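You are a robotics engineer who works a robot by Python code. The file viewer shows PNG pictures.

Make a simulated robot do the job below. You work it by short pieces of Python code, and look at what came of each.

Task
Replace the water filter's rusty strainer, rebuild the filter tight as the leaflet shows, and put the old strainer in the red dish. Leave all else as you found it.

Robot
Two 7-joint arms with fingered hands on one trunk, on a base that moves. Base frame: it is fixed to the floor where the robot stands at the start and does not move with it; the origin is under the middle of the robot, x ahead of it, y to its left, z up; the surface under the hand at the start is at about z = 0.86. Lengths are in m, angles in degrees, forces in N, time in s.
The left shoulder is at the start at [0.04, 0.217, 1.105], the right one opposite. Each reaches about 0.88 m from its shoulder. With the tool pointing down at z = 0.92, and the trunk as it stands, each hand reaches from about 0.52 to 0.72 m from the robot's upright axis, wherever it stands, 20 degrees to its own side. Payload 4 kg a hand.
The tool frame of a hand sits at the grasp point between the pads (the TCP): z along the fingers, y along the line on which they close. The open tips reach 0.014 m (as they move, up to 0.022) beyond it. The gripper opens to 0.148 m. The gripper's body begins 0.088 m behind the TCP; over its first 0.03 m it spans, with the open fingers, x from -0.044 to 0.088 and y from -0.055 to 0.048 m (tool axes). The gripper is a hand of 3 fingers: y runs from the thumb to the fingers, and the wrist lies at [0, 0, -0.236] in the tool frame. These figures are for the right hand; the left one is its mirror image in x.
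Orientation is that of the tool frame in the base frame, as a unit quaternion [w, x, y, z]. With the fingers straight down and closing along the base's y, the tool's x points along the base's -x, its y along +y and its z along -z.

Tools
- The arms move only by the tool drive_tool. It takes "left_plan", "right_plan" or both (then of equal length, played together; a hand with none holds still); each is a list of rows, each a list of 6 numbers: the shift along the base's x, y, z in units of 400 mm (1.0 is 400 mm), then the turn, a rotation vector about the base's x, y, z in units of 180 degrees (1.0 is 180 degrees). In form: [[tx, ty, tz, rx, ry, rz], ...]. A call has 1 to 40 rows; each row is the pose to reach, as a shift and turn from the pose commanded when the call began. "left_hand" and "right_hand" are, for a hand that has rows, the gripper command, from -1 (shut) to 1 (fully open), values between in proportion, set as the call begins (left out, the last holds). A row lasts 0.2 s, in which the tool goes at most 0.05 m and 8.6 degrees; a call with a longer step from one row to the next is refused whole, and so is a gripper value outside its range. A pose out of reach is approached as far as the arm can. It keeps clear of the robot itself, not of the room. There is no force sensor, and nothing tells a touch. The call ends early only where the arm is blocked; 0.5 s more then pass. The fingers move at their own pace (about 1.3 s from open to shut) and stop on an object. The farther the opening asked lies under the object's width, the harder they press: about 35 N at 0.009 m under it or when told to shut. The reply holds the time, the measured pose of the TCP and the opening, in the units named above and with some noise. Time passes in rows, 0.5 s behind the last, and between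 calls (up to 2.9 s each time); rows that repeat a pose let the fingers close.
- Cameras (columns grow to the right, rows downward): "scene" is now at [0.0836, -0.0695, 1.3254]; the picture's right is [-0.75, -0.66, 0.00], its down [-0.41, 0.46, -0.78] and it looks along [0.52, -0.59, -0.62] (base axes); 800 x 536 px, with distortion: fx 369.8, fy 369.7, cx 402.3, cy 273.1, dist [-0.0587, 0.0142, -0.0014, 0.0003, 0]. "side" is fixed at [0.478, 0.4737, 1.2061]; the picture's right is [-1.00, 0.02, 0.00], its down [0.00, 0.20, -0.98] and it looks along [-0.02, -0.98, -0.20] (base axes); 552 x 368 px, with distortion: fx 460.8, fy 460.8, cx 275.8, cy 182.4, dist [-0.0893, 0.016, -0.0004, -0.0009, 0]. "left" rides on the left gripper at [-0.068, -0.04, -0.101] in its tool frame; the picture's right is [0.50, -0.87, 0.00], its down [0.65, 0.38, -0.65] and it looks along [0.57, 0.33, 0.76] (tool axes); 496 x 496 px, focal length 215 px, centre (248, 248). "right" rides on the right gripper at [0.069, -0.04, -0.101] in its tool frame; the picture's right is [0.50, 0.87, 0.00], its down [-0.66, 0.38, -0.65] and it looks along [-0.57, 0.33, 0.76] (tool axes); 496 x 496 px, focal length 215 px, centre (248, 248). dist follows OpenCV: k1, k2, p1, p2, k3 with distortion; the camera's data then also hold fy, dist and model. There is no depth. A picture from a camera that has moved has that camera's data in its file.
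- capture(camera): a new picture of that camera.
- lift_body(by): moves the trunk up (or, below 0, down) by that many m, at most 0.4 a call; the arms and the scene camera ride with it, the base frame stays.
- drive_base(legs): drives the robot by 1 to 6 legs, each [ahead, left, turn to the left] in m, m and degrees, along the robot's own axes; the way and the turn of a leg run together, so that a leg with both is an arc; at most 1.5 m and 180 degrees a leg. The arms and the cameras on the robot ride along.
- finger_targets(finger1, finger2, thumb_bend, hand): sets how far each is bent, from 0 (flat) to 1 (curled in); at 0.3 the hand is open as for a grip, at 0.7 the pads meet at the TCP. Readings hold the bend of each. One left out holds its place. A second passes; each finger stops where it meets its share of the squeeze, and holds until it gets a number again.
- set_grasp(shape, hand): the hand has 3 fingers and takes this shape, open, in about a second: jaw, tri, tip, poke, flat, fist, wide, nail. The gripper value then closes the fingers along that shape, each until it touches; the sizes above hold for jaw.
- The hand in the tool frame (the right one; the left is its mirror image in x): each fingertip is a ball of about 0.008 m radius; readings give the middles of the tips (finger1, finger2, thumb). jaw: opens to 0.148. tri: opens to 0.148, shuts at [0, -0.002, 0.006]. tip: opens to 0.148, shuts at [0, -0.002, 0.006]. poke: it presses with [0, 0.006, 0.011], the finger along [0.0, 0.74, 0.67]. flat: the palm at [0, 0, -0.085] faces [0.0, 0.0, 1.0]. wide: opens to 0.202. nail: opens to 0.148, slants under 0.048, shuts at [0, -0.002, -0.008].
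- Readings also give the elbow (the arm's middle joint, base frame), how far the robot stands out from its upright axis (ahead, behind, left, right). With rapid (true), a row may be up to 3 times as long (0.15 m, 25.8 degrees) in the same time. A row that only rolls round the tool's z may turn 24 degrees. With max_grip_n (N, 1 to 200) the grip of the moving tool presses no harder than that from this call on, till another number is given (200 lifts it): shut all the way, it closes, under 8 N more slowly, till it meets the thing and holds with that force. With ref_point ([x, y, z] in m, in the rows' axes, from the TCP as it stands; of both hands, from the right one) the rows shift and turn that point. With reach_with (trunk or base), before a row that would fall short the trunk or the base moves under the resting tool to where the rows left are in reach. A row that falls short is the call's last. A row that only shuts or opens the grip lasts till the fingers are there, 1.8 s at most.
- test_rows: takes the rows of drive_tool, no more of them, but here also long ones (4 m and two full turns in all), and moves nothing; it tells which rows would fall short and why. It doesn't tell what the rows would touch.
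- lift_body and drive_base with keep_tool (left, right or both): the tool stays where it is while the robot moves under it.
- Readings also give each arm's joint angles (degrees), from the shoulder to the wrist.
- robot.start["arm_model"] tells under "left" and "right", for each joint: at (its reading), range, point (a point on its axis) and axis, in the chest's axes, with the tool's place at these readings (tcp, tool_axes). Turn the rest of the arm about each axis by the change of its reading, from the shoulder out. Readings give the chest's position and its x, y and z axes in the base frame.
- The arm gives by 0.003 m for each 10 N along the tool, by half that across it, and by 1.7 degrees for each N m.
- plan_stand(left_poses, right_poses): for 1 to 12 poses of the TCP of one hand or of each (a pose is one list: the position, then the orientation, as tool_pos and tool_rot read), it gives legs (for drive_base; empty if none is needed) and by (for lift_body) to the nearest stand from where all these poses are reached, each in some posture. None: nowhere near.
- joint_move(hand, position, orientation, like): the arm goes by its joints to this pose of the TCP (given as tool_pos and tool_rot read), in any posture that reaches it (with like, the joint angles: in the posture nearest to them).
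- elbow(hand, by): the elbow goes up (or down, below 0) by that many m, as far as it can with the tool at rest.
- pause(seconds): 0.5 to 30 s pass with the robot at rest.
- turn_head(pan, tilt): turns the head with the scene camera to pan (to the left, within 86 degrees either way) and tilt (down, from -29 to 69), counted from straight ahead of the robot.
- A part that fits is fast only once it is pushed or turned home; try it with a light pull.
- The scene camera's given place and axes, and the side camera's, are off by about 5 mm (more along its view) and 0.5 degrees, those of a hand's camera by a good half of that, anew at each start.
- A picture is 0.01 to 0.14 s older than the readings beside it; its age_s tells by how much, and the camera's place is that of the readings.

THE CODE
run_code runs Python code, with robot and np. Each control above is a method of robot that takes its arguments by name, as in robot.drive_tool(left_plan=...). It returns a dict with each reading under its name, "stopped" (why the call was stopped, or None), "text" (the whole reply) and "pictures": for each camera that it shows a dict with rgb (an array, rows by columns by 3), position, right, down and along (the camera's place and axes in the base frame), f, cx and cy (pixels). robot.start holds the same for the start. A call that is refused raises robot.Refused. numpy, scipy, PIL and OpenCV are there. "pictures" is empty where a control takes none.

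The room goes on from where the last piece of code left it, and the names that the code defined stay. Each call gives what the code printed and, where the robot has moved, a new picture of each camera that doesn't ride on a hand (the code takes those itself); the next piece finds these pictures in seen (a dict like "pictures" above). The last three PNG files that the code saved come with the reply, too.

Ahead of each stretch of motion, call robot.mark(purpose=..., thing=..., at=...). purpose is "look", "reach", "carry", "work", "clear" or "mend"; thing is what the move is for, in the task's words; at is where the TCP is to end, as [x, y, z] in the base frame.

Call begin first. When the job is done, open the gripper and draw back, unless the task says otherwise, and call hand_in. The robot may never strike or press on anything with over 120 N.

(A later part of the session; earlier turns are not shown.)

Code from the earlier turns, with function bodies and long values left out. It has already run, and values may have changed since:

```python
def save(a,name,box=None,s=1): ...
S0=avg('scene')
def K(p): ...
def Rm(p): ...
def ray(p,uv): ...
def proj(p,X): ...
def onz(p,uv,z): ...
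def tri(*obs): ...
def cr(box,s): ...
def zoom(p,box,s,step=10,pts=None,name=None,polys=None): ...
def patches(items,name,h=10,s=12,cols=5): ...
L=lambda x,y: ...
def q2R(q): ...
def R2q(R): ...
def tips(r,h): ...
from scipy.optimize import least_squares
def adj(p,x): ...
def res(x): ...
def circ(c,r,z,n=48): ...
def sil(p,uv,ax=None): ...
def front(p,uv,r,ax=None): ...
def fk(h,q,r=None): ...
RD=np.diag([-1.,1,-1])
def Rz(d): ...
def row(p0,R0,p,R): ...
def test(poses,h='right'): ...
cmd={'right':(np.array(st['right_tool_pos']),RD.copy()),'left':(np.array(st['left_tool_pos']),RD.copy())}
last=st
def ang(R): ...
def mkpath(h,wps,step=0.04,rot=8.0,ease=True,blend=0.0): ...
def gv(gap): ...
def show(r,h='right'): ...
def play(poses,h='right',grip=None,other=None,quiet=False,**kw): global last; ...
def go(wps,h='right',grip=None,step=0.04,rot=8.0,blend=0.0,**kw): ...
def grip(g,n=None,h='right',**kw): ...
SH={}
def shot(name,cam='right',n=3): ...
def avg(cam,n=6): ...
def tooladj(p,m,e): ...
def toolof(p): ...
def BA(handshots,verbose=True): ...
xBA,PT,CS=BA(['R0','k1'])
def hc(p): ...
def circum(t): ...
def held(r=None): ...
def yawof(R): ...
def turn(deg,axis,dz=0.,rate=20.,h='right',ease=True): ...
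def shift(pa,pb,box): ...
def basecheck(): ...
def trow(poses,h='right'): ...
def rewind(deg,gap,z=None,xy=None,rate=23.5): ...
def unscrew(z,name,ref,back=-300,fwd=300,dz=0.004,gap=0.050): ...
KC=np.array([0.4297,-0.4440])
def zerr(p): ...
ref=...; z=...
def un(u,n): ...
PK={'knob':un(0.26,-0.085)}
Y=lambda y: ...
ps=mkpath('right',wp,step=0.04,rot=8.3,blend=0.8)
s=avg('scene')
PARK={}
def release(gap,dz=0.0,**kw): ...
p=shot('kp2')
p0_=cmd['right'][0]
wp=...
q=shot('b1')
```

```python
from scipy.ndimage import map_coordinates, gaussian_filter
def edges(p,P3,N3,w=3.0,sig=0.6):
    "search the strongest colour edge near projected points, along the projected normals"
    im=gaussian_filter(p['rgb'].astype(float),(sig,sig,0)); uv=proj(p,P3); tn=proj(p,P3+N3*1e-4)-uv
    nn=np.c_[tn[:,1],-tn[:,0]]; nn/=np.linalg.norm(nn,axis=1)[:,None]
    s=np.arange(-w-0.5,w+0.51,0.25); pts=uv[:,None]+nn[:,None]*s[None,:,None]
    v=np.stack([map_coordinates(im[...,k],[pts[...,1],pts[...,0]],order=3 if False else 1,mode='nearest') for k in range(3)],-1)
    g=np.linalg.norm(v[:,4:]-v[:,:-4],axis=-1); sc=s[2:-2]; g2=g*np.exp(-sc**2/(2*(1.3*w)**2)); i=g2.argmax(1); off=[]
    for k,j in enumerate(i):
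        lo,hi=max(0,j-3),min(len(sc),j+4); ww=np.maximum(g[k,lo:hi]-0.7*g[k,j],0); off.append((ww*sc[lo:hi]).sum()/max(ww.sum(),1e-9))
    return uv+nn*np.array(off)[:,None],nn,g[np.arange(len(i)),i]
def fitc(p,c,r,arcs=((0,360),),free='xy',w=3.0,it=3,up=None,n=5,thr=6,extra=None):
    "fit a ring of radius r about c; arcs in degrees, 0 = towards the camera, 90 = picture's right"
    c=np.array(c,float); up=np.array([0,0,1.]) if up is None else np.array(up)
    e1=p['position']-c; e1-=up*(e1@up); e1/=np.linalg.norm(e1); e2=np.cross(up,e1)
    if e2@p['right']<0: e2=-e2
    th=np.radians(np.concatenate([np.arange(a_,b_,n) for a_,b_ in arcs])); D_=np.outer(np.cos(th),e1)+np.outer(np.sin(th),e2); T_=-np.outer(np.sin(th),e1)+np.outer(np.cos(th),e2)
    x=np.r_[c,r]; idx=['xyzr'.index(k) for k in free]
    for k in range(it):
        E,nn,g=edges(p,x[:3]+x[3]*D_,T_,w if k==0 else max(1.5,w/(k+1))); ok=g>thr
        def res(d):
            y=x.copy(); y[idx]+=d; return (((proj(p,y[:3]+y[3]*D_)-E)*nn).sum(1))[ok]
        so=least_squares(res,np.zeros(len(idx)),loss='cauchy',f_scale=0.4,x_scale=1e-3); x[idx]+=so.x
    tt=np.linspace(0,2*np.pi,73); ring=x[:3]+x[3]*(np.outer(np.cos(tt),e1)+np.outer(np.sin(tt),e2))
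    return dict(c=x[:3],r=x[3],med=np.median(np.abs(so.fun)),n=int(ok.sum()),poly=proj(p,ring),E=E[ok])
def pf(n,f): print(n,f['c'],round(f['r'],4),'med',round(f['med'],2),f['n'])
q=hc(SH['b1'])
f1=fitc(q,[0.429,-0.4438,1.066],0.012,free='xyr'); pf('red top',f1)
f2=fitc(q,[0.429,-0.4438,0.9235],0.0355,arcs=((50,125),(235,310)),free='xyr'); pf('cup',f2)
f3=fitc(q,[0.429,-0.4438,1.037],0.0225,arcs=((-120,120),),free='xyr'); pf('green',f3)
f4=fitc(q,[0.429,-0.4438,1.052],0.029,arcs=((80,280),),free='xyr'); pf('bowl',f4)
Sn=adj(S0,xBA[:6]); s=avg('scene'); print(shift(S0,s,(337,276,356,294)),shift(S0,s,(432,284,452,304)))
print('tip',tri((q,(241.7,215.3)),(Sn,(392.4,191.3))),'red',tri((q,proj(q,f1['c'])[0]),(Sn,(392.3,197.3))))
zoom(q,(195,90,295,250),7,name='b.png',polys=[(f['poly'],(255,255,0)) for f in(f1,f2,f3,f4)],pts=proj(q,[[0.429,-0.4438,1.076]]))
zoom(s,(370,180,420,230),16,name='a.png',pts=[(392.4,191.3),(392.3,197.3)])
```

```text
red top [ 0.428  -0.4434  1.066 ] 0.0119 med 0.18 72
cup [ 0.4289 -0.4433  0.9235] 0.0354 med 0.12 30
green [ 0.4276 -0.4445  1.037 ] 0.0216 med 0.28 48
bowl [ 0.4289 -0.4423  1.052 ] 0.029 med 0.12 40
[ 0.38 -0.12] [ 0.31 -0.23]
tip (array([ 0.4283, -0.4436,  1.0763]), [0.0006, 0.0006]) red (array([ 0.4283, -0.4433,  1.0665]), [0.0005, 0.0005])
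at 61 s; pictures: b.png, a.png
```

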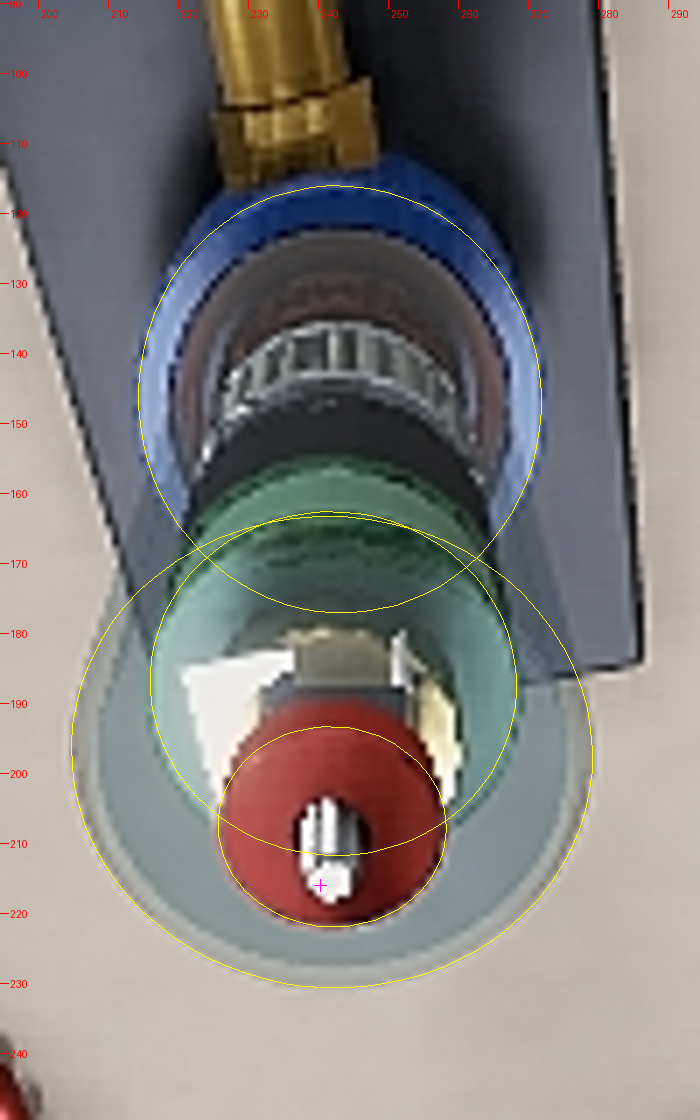

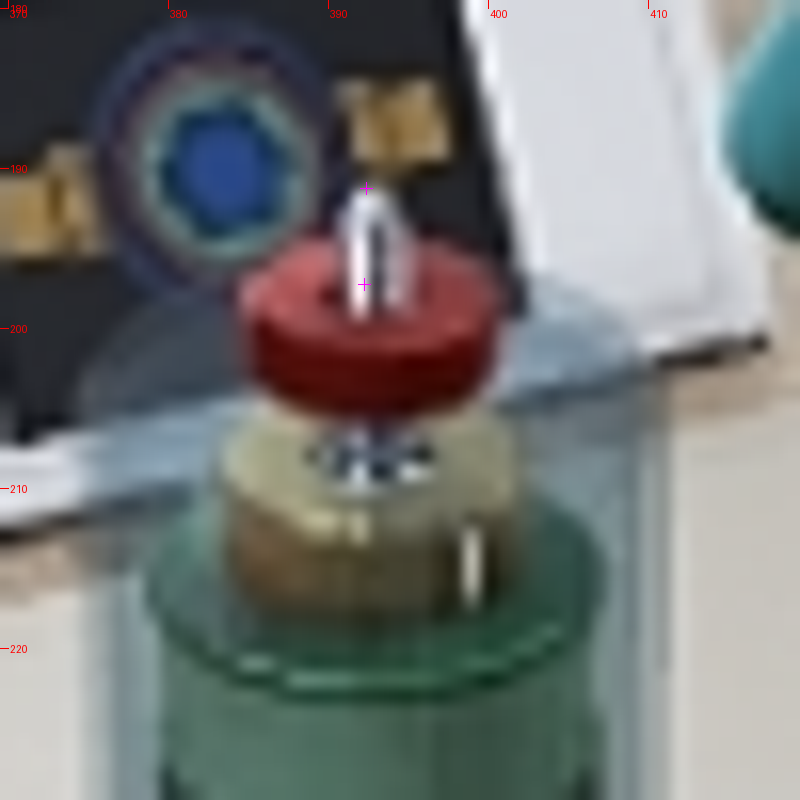

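```python
r=go([([*KC,1.045],None)],grip=gv(0.078),step=0.028,quiet=True)
r=grip(-1,15); held(); p=shot('b2'); print(toolof(p)[0])
robot.mark(purpose='carry',thing='clear bowl with the red washer, off the rod to the mat',at=[0.475,-0.61,0.99])
r=go([([*KC,1.053],None)],step=0.005); held(); q=shot('b3'); print(toolof(q)[0],zerr(q))
s,d=basecheck()
save(np.hstack([p['rgb'][100:330,150:350],q['rgb'][100:330,150:350]]),'a.png',s=3.5); zoom(s,(345,150,445,310),6,name='b.png')
```

```text
t=64.0 stop=None p=[ 0.4277 -0.4431  1.0439] err_mm=[-2.   0.9 -1.1] rerr=[ 0.3   0.2  -0.09] gap=0.0522 bend=[0.56, 0.56, 0.56]
  tips=[[0.0294, 0.0165, 0.0061], [-0.0291, 0.018, 0.0063], [-0.0002, -0.0334, 0.0052]] q=[-36.3, 116.1, 49.1, 96.3, -108.6, 119.2, 45.2] chest=[0.0053, -0.0034, 1.1031]
  held centre (tool mm) [-0.2826  0.3782] radius 0.0258 world [ 0.4278 -0.4426  1.0439]
[ 0.4288 -0.4414  1.0439]
t=65.2 stop=None p=[ 0.4277 -0.4435  1.0534] err_mm=[-2.   0.5  0.4] rerr=[ 0.3   0.2  -0.09] gap=0.0522 bend=[0.57, 0.56, 0.56]
  tips=[[0.0294, 0.0165, 0.0061], [-0.0288, 0.0166, 0.005], [-0.0002, -0.0334, 0.0052]] q=[-36.7, 116.3, 50.8, 95.3, -109.8, 121.6, 43.7] chest=[0.0054, -0.002, 1.1043]
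  held centre (tool mm) [0.2716 0.0494] radius 0.0255 world [ 0.4274 -0.4436  1.0534]
[ 0.4277 -0.4419  1.0529] 0.16201320745468095
base shift px side [0.28 0.01] [ 0.12 -0.11] scene [0.32 0.58] [0.62 0.28] [0.29 0.22] ref [0.59 0.33]
at 65 s; pictures: scene, side, a.png, b.png
```

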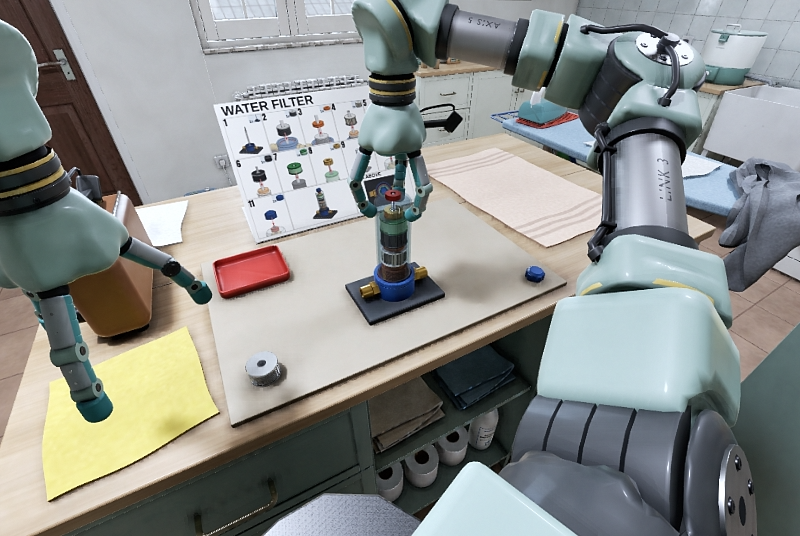

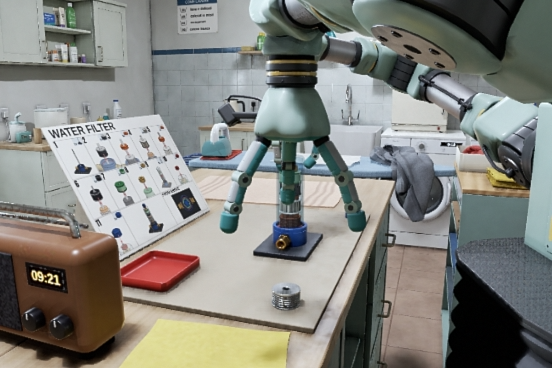

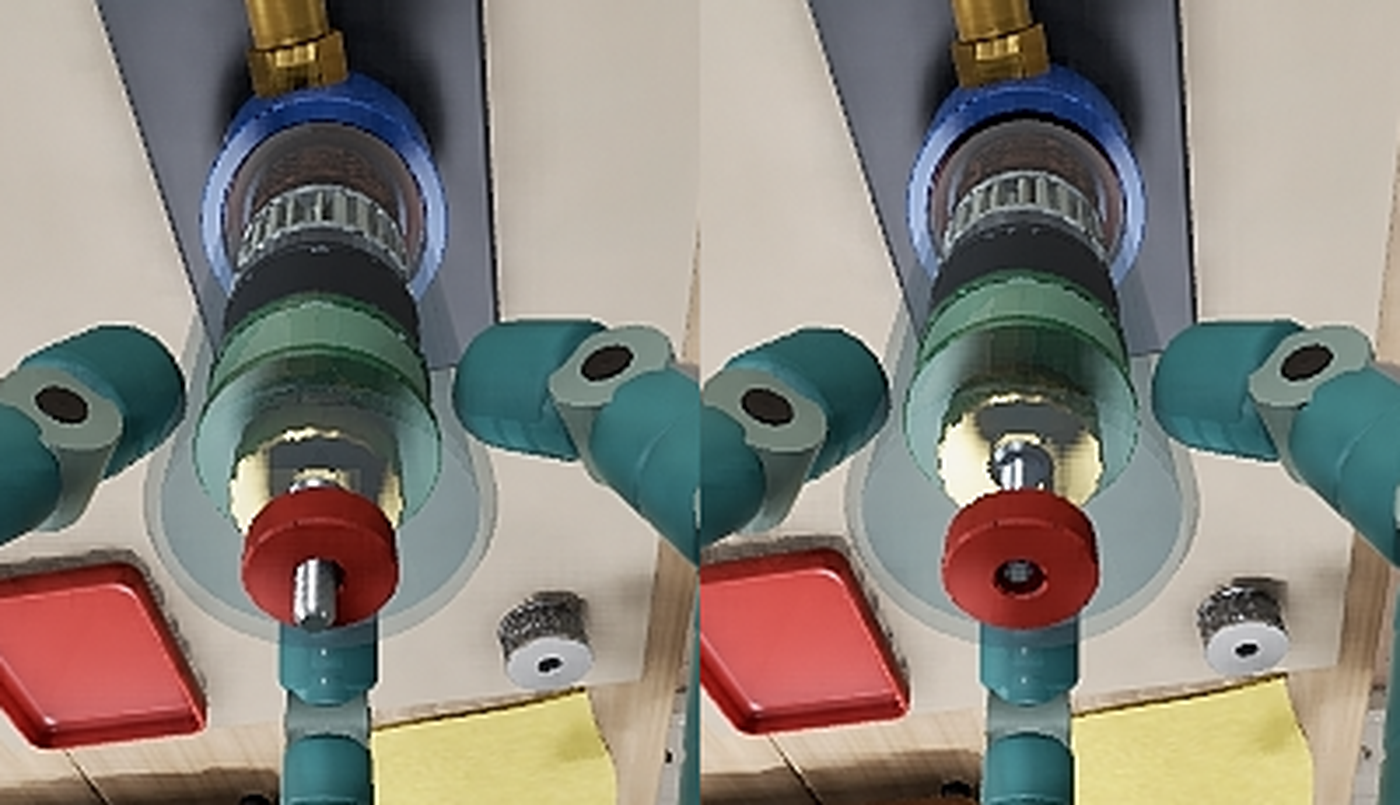

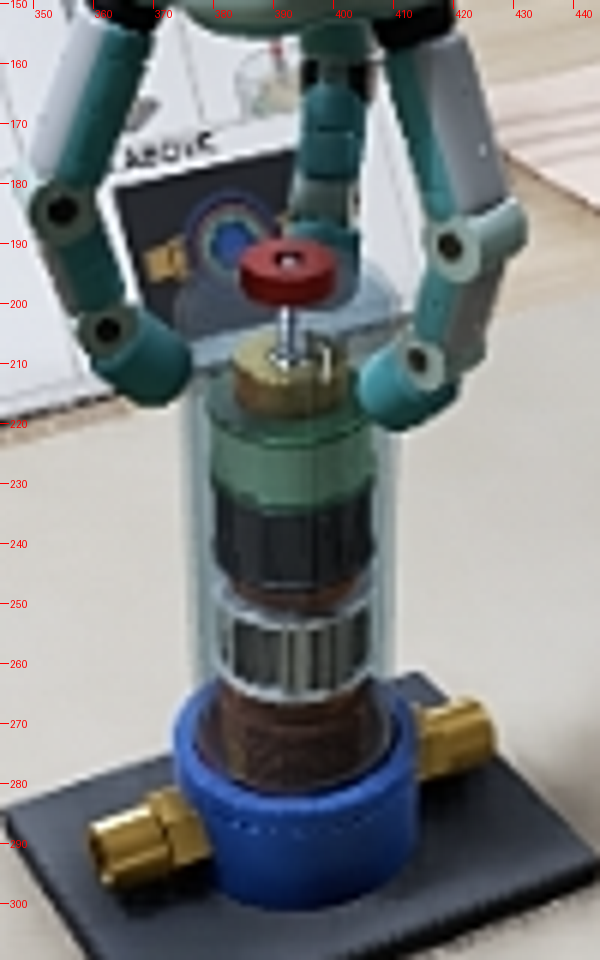

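```python
PK['bowl']=un(0.15,0.085)
ps=mkpath('right',[([*KC,1.222],None)],step=0.022); print(trow(ps+[([*(KC*0.55+PK['bowl']*0.45),1.22],Y(30)),([*PK['bowl'],1.13],Y(30)),([*PK['bowl'],1.0],Y(30))]))
r=play(ps); held(); q=shot('b4'); print(toolof(q)[0])
s,d=basecheck()
save(q['rgb'],'a.png',s=2); zoom(s,(335,60,455,310),4,name='b.png'); zoom(hc(q),(200,90,290,290),5,name='c.png')
```

```text
every row is in reach
right fingertips at the last pose, as now bent (base frame): [[0.423, -0.614, 0.994], [0.473, -0.585, 0.994], [0.473, -0.643, 0.994]]
t=67.7 stop=None p=[ 0.4278 -0.4434  1.2211] err_mm=[-1.9  0.6 -0.9] rerr=[0.19 0.17 0.02] gap=0.0523 bend=[0.57, 0.56, 0.56]
  tips=[[0.0279, 0.0171, 0.0045], [-0.0293, 0.0168, 0.006], [-0.0002, -0.0334, 0.0052]] q=[-22.4, 135.6, 38.2, 68.1, -107.2, 141.5, 14.1] chest=[0.0055, -0.0018, 1.1038]
  held centre (tool mm) [-0.6106 -0.1036] radius 0.0253 world [ 0.4284 -0.4432  1.2211]
[ 0.4276 -0.441   1.222 ]
base shift px side [0.27 0.01] [ 0.11 -0.12] scene [0.63 0.12] [0.66 0.05] [0.28 0.24] ref [0.54 0.03]
at 68 s; pictures: scene, side, a.png, b.png, c.png
```

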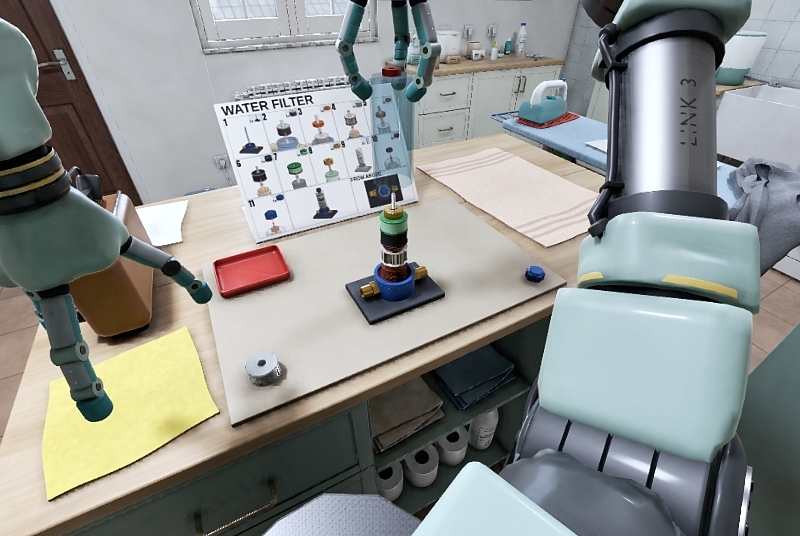

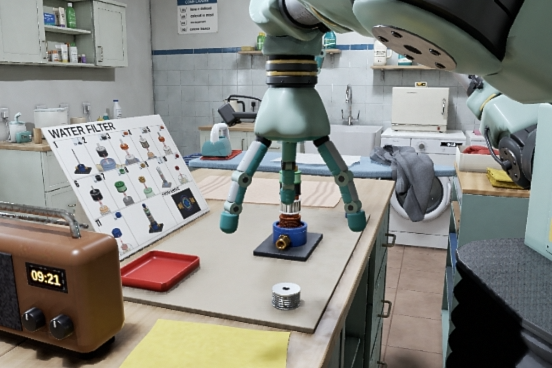

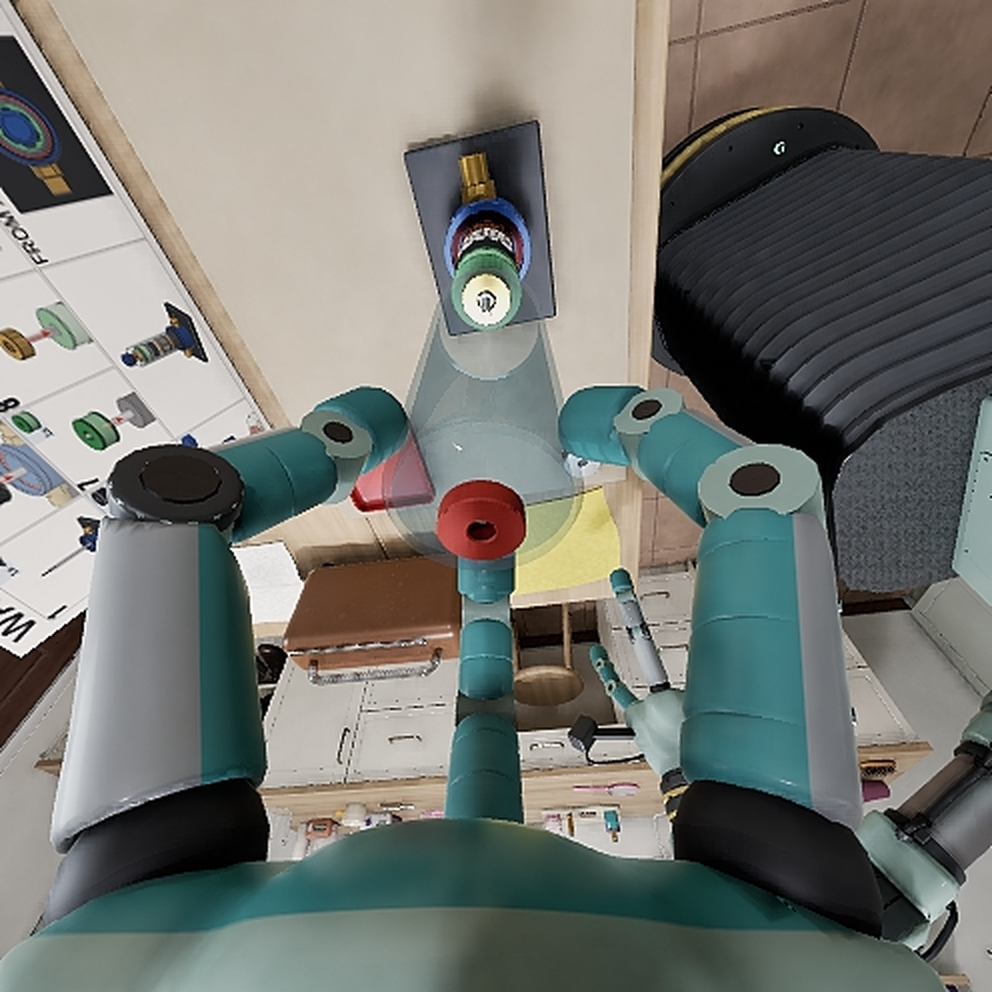

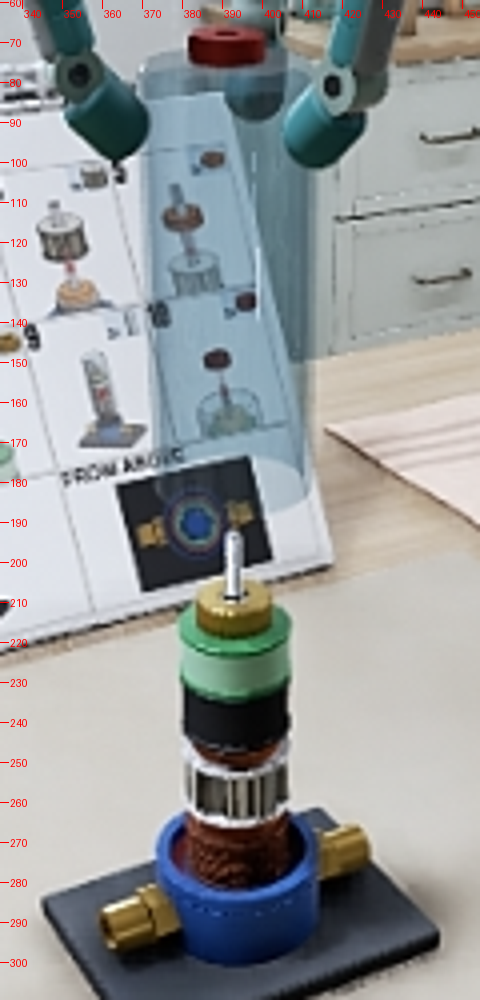

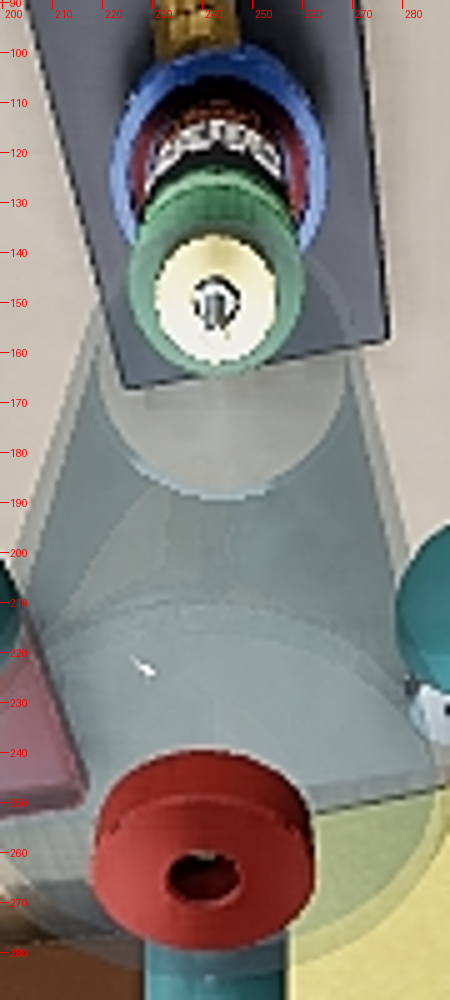

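```python
AX=np.array([0.4284,-0.4436])
def scn(n=4):
    s=avg('scene',n); q=dict(Sn); q['rgb']=s['rgb']; 
    d=np.mean([shift(S0,s,b_) for b_ in[(222,412,244,432),(246,232,268,250),(205,252,225,270)]],0); q['cx']+=d[0]; q['cy']+=d[1]; return q
s=scn(); print(s['cx']-Sn['cx'],s['cy']-Sn['cy'])
f=fitc(s,[*AX,1.091],0.029,arcs=((-100,100),),free='xyz',thr=3); pf('bowl bottom scene',f)
q=hc(SH['b4']); g=fitc(q,[*AX,1.091],0.026,arcs=((90,270),),free='xyr',thr=3); pf('bowl inner',g)
h_=fitc(q,[*AX,1.243],0.012,free='xyz'); pf('red',h_)
print(sil(s,(411.7,182)),sil(s,(373.2,182)))
zoom(s,(360,150,430,240),10,name='b.png',polys=[(f['poly'],(255,255,0))])
```

```text
0.37332153 -0.04333496
bowl bottom scene [ 0.4305 -0.4452  1.0927] 0.029 med 0.21 40
bowl inner [ 0.4277 -0.4392  1.091 ] 0.0265 med 0.22 36
red [ 0.4277 -0.4414  1.2441] 0.012 med 0.13 72
(-0.0277, 1.0921) (0.0291, 1.0924)
at 68 s; pictures: b.png
```

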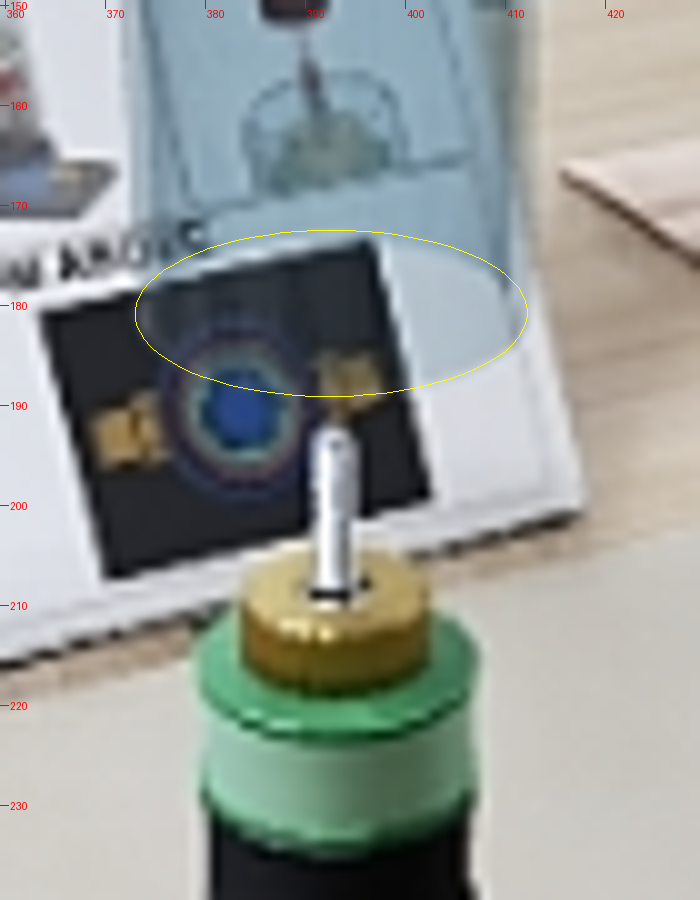

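```python
B_=PK['bowl']
wp=[([*(KC*0.55+B_*0.45),1.218],None),([*B_,1.13],None),([*B_,1.015],None),([*B_,1.0025],None,0.006)]
r=go(wp,step=0.03,blend=1.2); q=shot('b5'); print(zerr(q)); held()
s=scn(); zoom(s,(410,140,520,280),6,name='b.png'); save(q['rgb'],'a.png',s=2)
```

```text
t=71.3 stop=None p=[ 0.4564 -0.6156  1.002 ] err_mm=[-1.35  -1.615 -0.5  ] rerr=[ 0.22  0.06 -0.09] gap=0.0523 bend=[0.57, 0.56, 0.56]
  tips=[[0.0277, 0.0158, 0.0056], [-0.0293, 0.0168, 0.006], [0.0001, -0.0342, 0.006]] q=[-45.3, 116.8, 41.2, 60.2, -107.8, 113.7, 11.9] chest=[0.0055, -0.0025, 1.1044]
-0.15790884028943353
  held centre (tool mm) [-1.1021 -0.9188] radius 0.0253 world [ 0.4578 -0.6158  1.002 ]
at 71 s; pictures: scene, side, b.png, a.png
```

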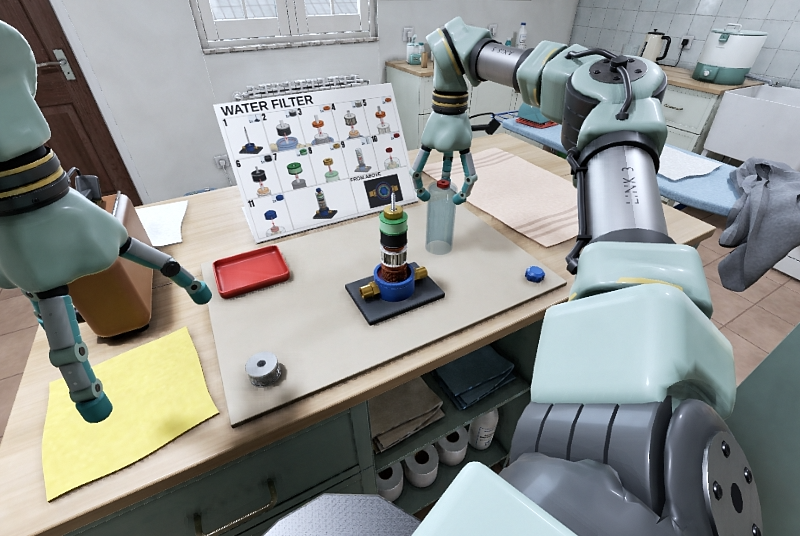

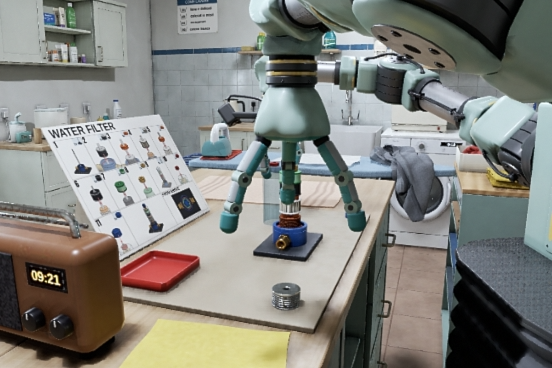

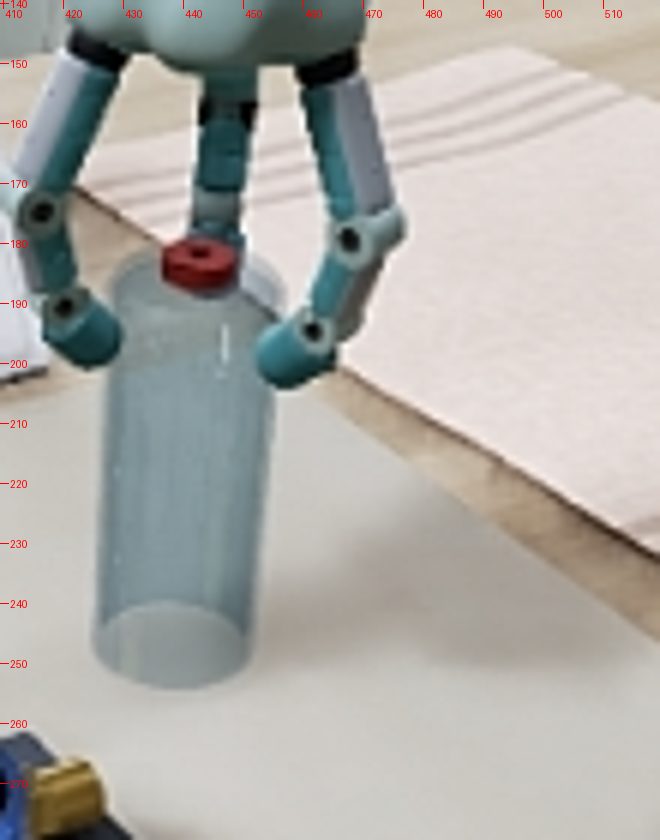

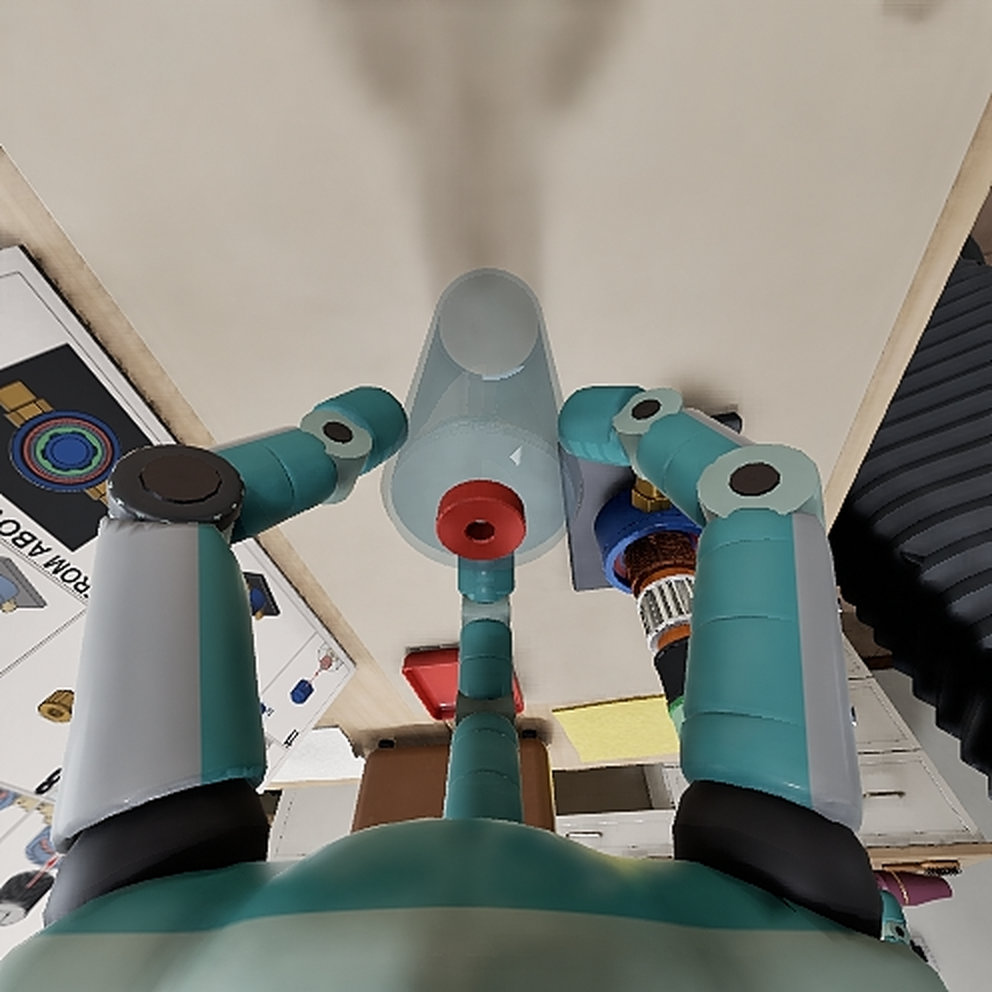

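```python
robot.mark(purpose='clear',thing='clear bowl',at=[*B_,1.06])
p0_=cmd['right'][0]
play([(p0_+[0,0,-0.0012],Y(30))],quiet=True)
PARK['bowl']=dict(cmd=cmd['right'])
release(0.082); p=shot('b6')
robot.mark(purpose='reach',thing='brass nut',at=[*KC,1.048])
wp=[([*B_,1.07],None),([*(B_*0.6+KC*0.4),1.115],Y(-15)),([*KC,1.112],Y(-70)),([*KC,1.09],Y(-82),0.02)]
r=go(wp,step=0.04,blend=0.8)
q=shot('n1'); print(toolof(q)[0])
save(np.hstack([p['rgb'],q['rgb']]),'a.png',s=1.5); zoom(q,(195,100,295,250),7,name='b.png')
```

```text
t=77.6 stop=None p=[ 0.428  -0.4432  1.0911] err_mm=[-1.7  0.8  1.1] rerr=[ 0.26 -0.23 -0.05] gap=0.0813 bend=[0.48, 0.48, 0.48]
  tips=[[0.0425, 0.0235, 0.0058], [-0.0423, 0.0247, 0.0068], [0.0, -0.0492, 0.0058]] q=[-39.1, 117.3, 59.9, 91.1, -117.6, 133.7, 148.0] chest=[0.0033, -0.0028, 1.103]
[ 0.4288 -0.443   1.0915]
at 78 s; pictures: scene, side, a.png, b.png
```

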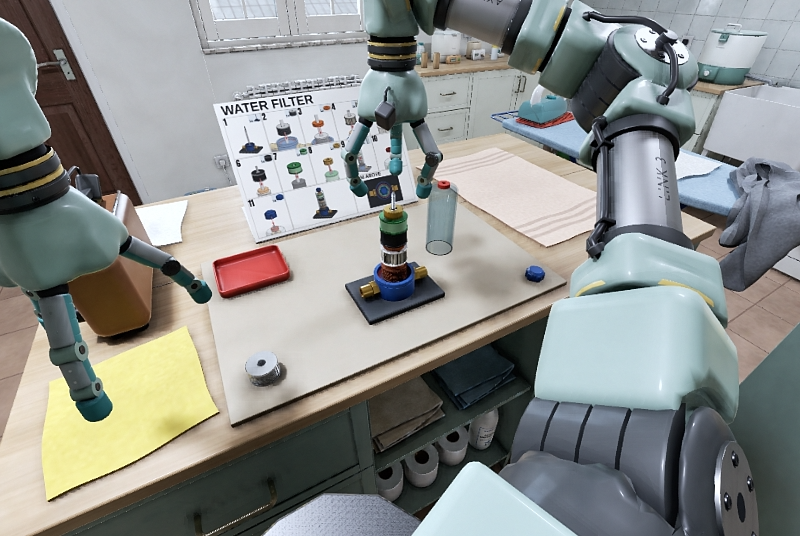

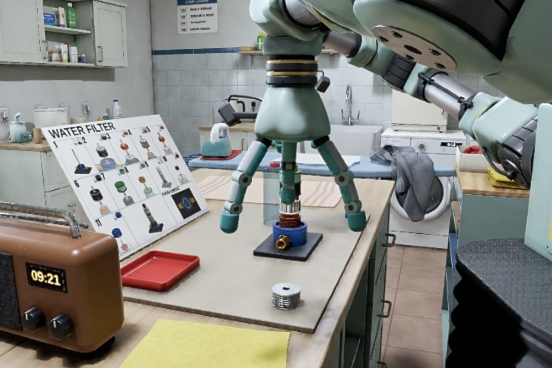

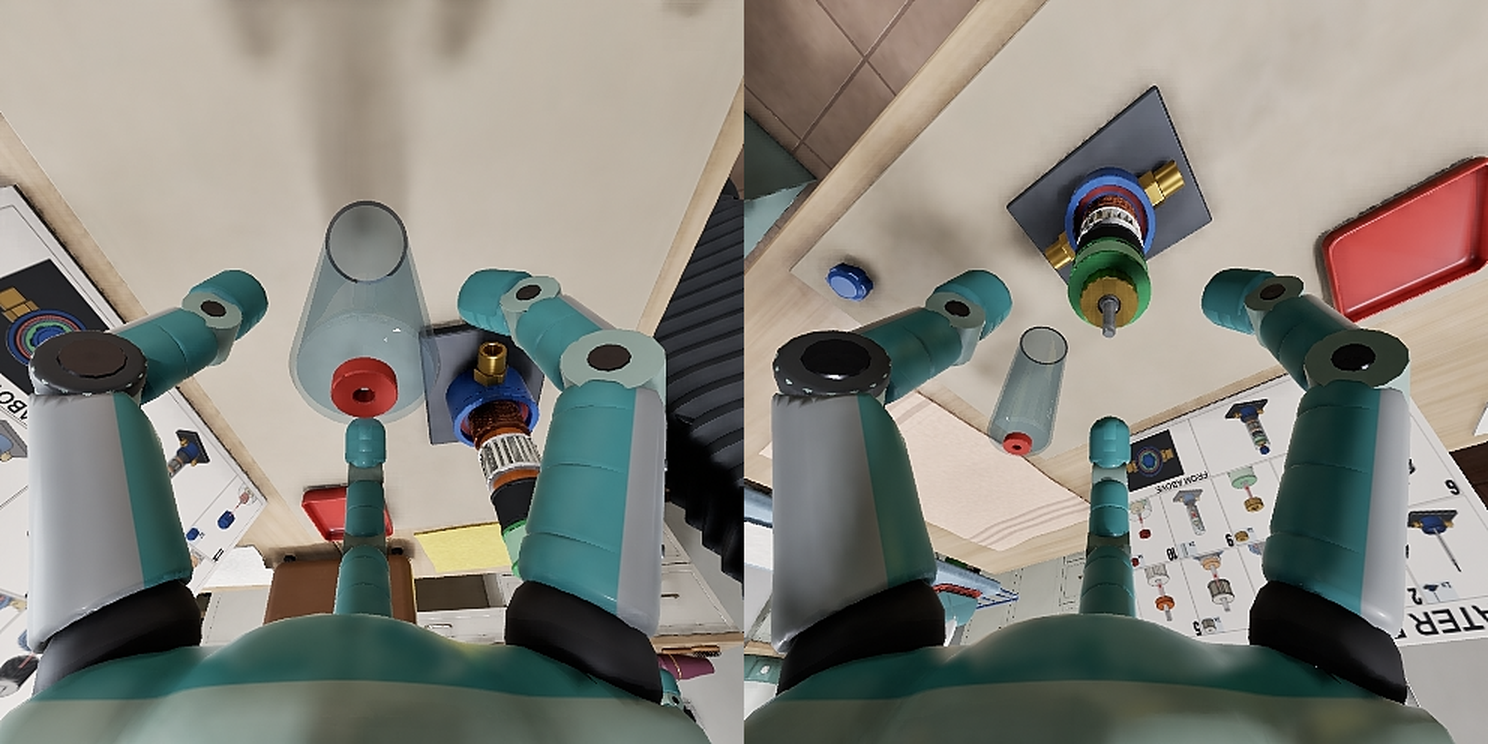

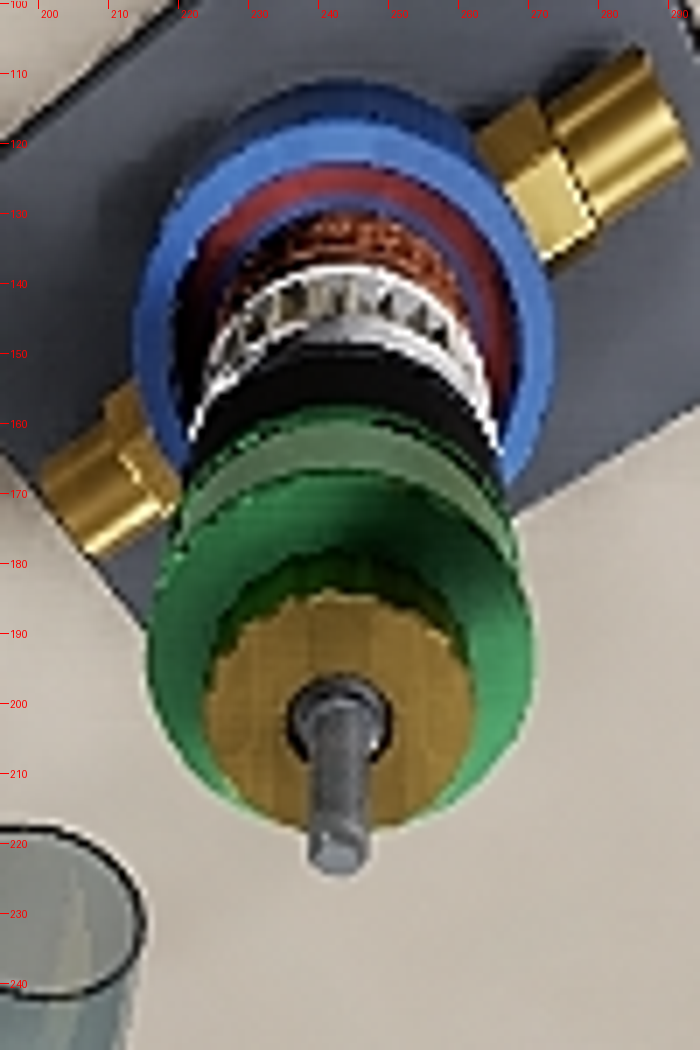

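```python
q=hc(SH['n1']); s=scn()
def fit2(ps,c,r,arcsl,w=2.5):
    "fit one ring in several cameras"
    x=np.r_[c,r]
    for it in range(3):
        data=[]
        for p,arcs in zip(ps,arcsl):
            e1=p['position']-x[:3]; e1[2]=0; e1/=np.linalg.norm(e1); e2=np.cross([0,0,1],e1)
            if e2@p['right']<0: e2=-e2
            th=np.radians(np.concatenate([np.arange(a_,b_,6) for a_,b_ in arcs])); D_=np.outer(np.cos(th),e1)+np.outer(np.sin(th),e2); T_=-np.outer(np.sin(th),e1)+np.outer(np.cos(th),e2)
            E,nn,g=edges(p,x[:3]+x[3]*D_,T_,w if it==0 else 1.5); data.append((p,D_,E,nn,g>6))
        so=least_squares(lambda y:np.concatenate([((proj(p,y[:3]+y[3]*D_)-E)*nn).sum(1)[ok] for p,D_,E,nn,ok in data]),x,loss='cauchy',f_scale=0.4,x_scale=1e-3); x=so.x
    return x,np.median(np.abs(so.fun))
full=((0,360),)
xn,m=fit2([q,s],[*AX,1.050],0.015,[full,((-80,80),(130,160),(200,230))]); print('nut top',xn,m)
xg,m=fit2([q,s],[*AX,1.037],0.0225,[((-140,140),),((-110,110),)]); print('green top',xg,m)
print('tip',tri((q,(243.0,221.6)),(s,(392.8,191.6))))
pf('shoulder',fitc(q,[*AX,1.049],0.0048,arcs=((-110,110),),free='xyr',w=1.5)); pf('nut hole',fitc(q,[*AX,1.05],0.006,arcs=((-140,140),),free='xyr',w=1.5))
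pl=lambda p,x:(proj(p,circ(x[:2],x[3],x[2])),(255,0,255))
zoom(s,(365,185,425,300),9,name='a.png',polys=[pl(s,xn),pl(s,xg)]); zoom(q,(205,150,285,235),10,name='b.png',polys=[pl(q,xn),pl(q,xg)])
zoom(hc(SH['b6']),(285,210,385,390),6,name='c.png')
```

```text
nut top [ 0.428  -0.441   1.0499  0.0145] 0.33830508899010353
green top [ 0.4287 -0.4423  1.034   0.0229] 0.31152641871369036
tip (array([ 0.4266, -0.4404,  1.0774]), [0.0011, 0.0011])
shoulder [ 0.4291 -0.4435  1.049 ] 0.005 med 0.24 44
nut hole [ 0.4289 -0.4428  1.05  ] 0.0049 med 0.33 56
at 78 s; pictures: a.png, b.png, c.png
```

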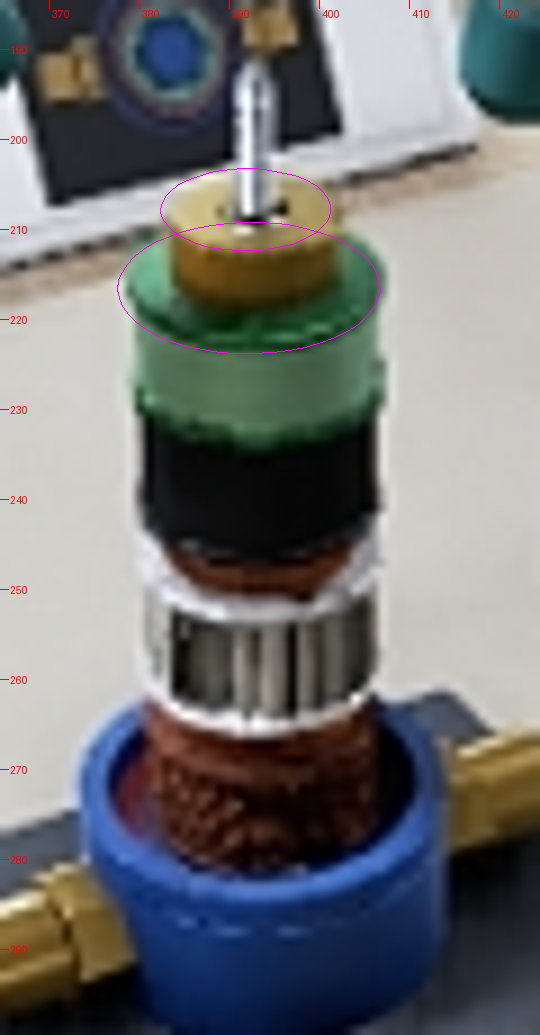

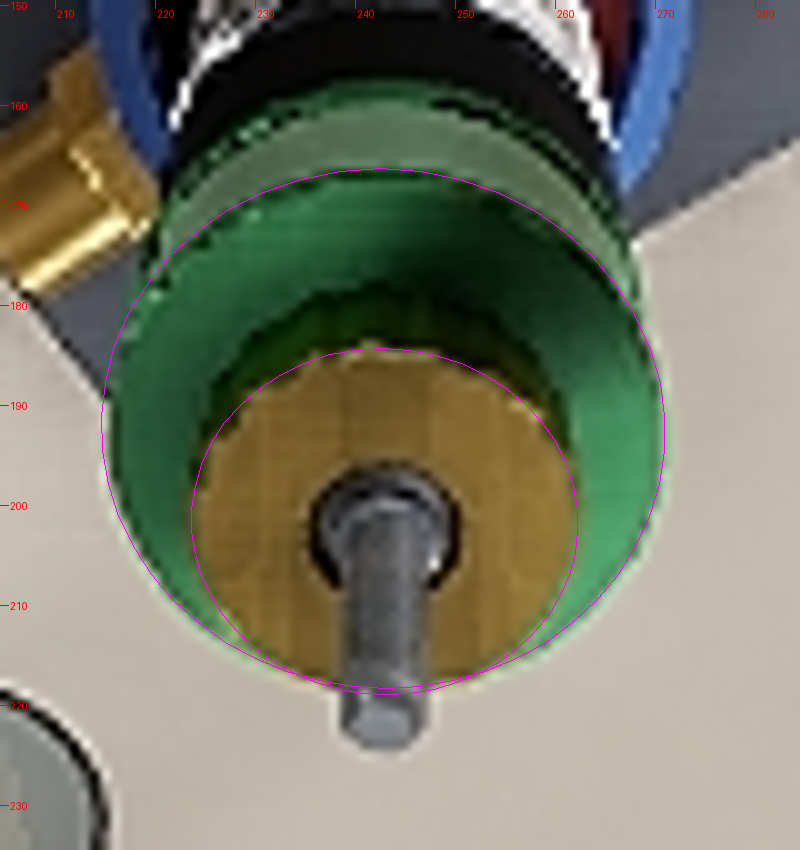

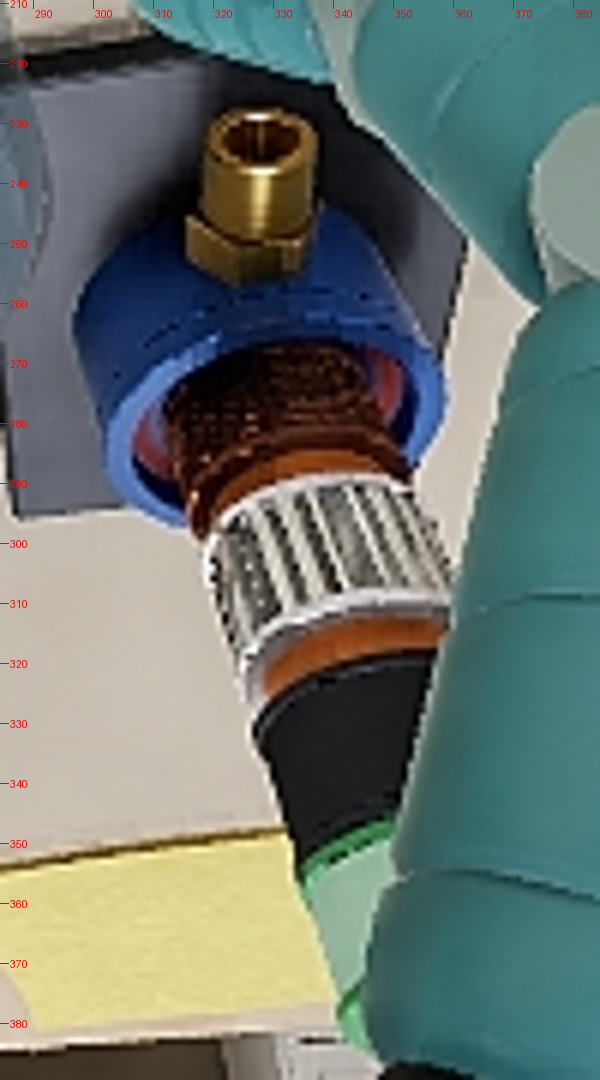

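```python
r=go([([*KC,1.0505],None)],grip=gv(0.048),step=0.02,quiet=True); p=shot('n2')
r=grip(-1,35); held()
robot.mark(purpose='work',thing='unscrew the brass nut',at=[*KC,1.055])
p1=shot('n3')
r=play(turn(22,KC,rate=8)); held(); s,d=basecheck(); q=shot('n4')
save(np.hstack([k['rgb'][150:310,170:320] for k in(p,p1,q)]),'a.png',s=3.5); zoom(s,(355,170,435,250),9,name='b.png')
```

```text
t=80.7 stop=None p=[ 0.4287 -0.4432  1.0538] err_mm=[-1.   0.8  3.3] rerr=[ 0.11 -0.4   0.11] gap=0.0238 bend=[0.66, 0.67, 0.65]
  tips=[[0.0138, 0.008, 0.0045], [-0.0141, 0.0079, 0.004], [-0.0003, -0.0149, 0.0028]] q=[-44.6, 114.1, 63.0, 95.3, -117.9, 129.1, 152.7] chest=[0.0029, -0.0026, 1.1033]
  held centre (tool mm) [-0.1243  0.7827] radius 0.0077 world [ 0.4295 -0.4432  1.0538]
t=82.1 stop=None p=[ 0.4284 -0.443   1.054 ] err_mm=[-1.3  1.   3.5] rerr=[ 0.08 -0.31 -0.36] gap=0.0232 bend=[0.66, 0.67, 0.65]
  tips=[[0.0138, 0.009, 0.0039], [-0.0141, 0.0079, 0.004], [0.0006, -0.0125, 0.0026]] q=[-42.0, 114.6, 59.2, 95.2, -115.4, 126.8, 132.0] chest=[0.0031, -0.0023, 1.1033]
  held centre (tool mm) [0.0798 2.6215] radius 0.0071 world [ 0.4306 -0.4416  1.054 ]
base shift px side [ 0.2  -0.07] [ 0.12 -0.12] scene [ 0.58 -0.04] [ 0.63 -0.08] [ 0.33 -0.06] ref [ 0.54 -0.2 ]
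at 82 s; pictures: scene, side, a.png, b.png
```

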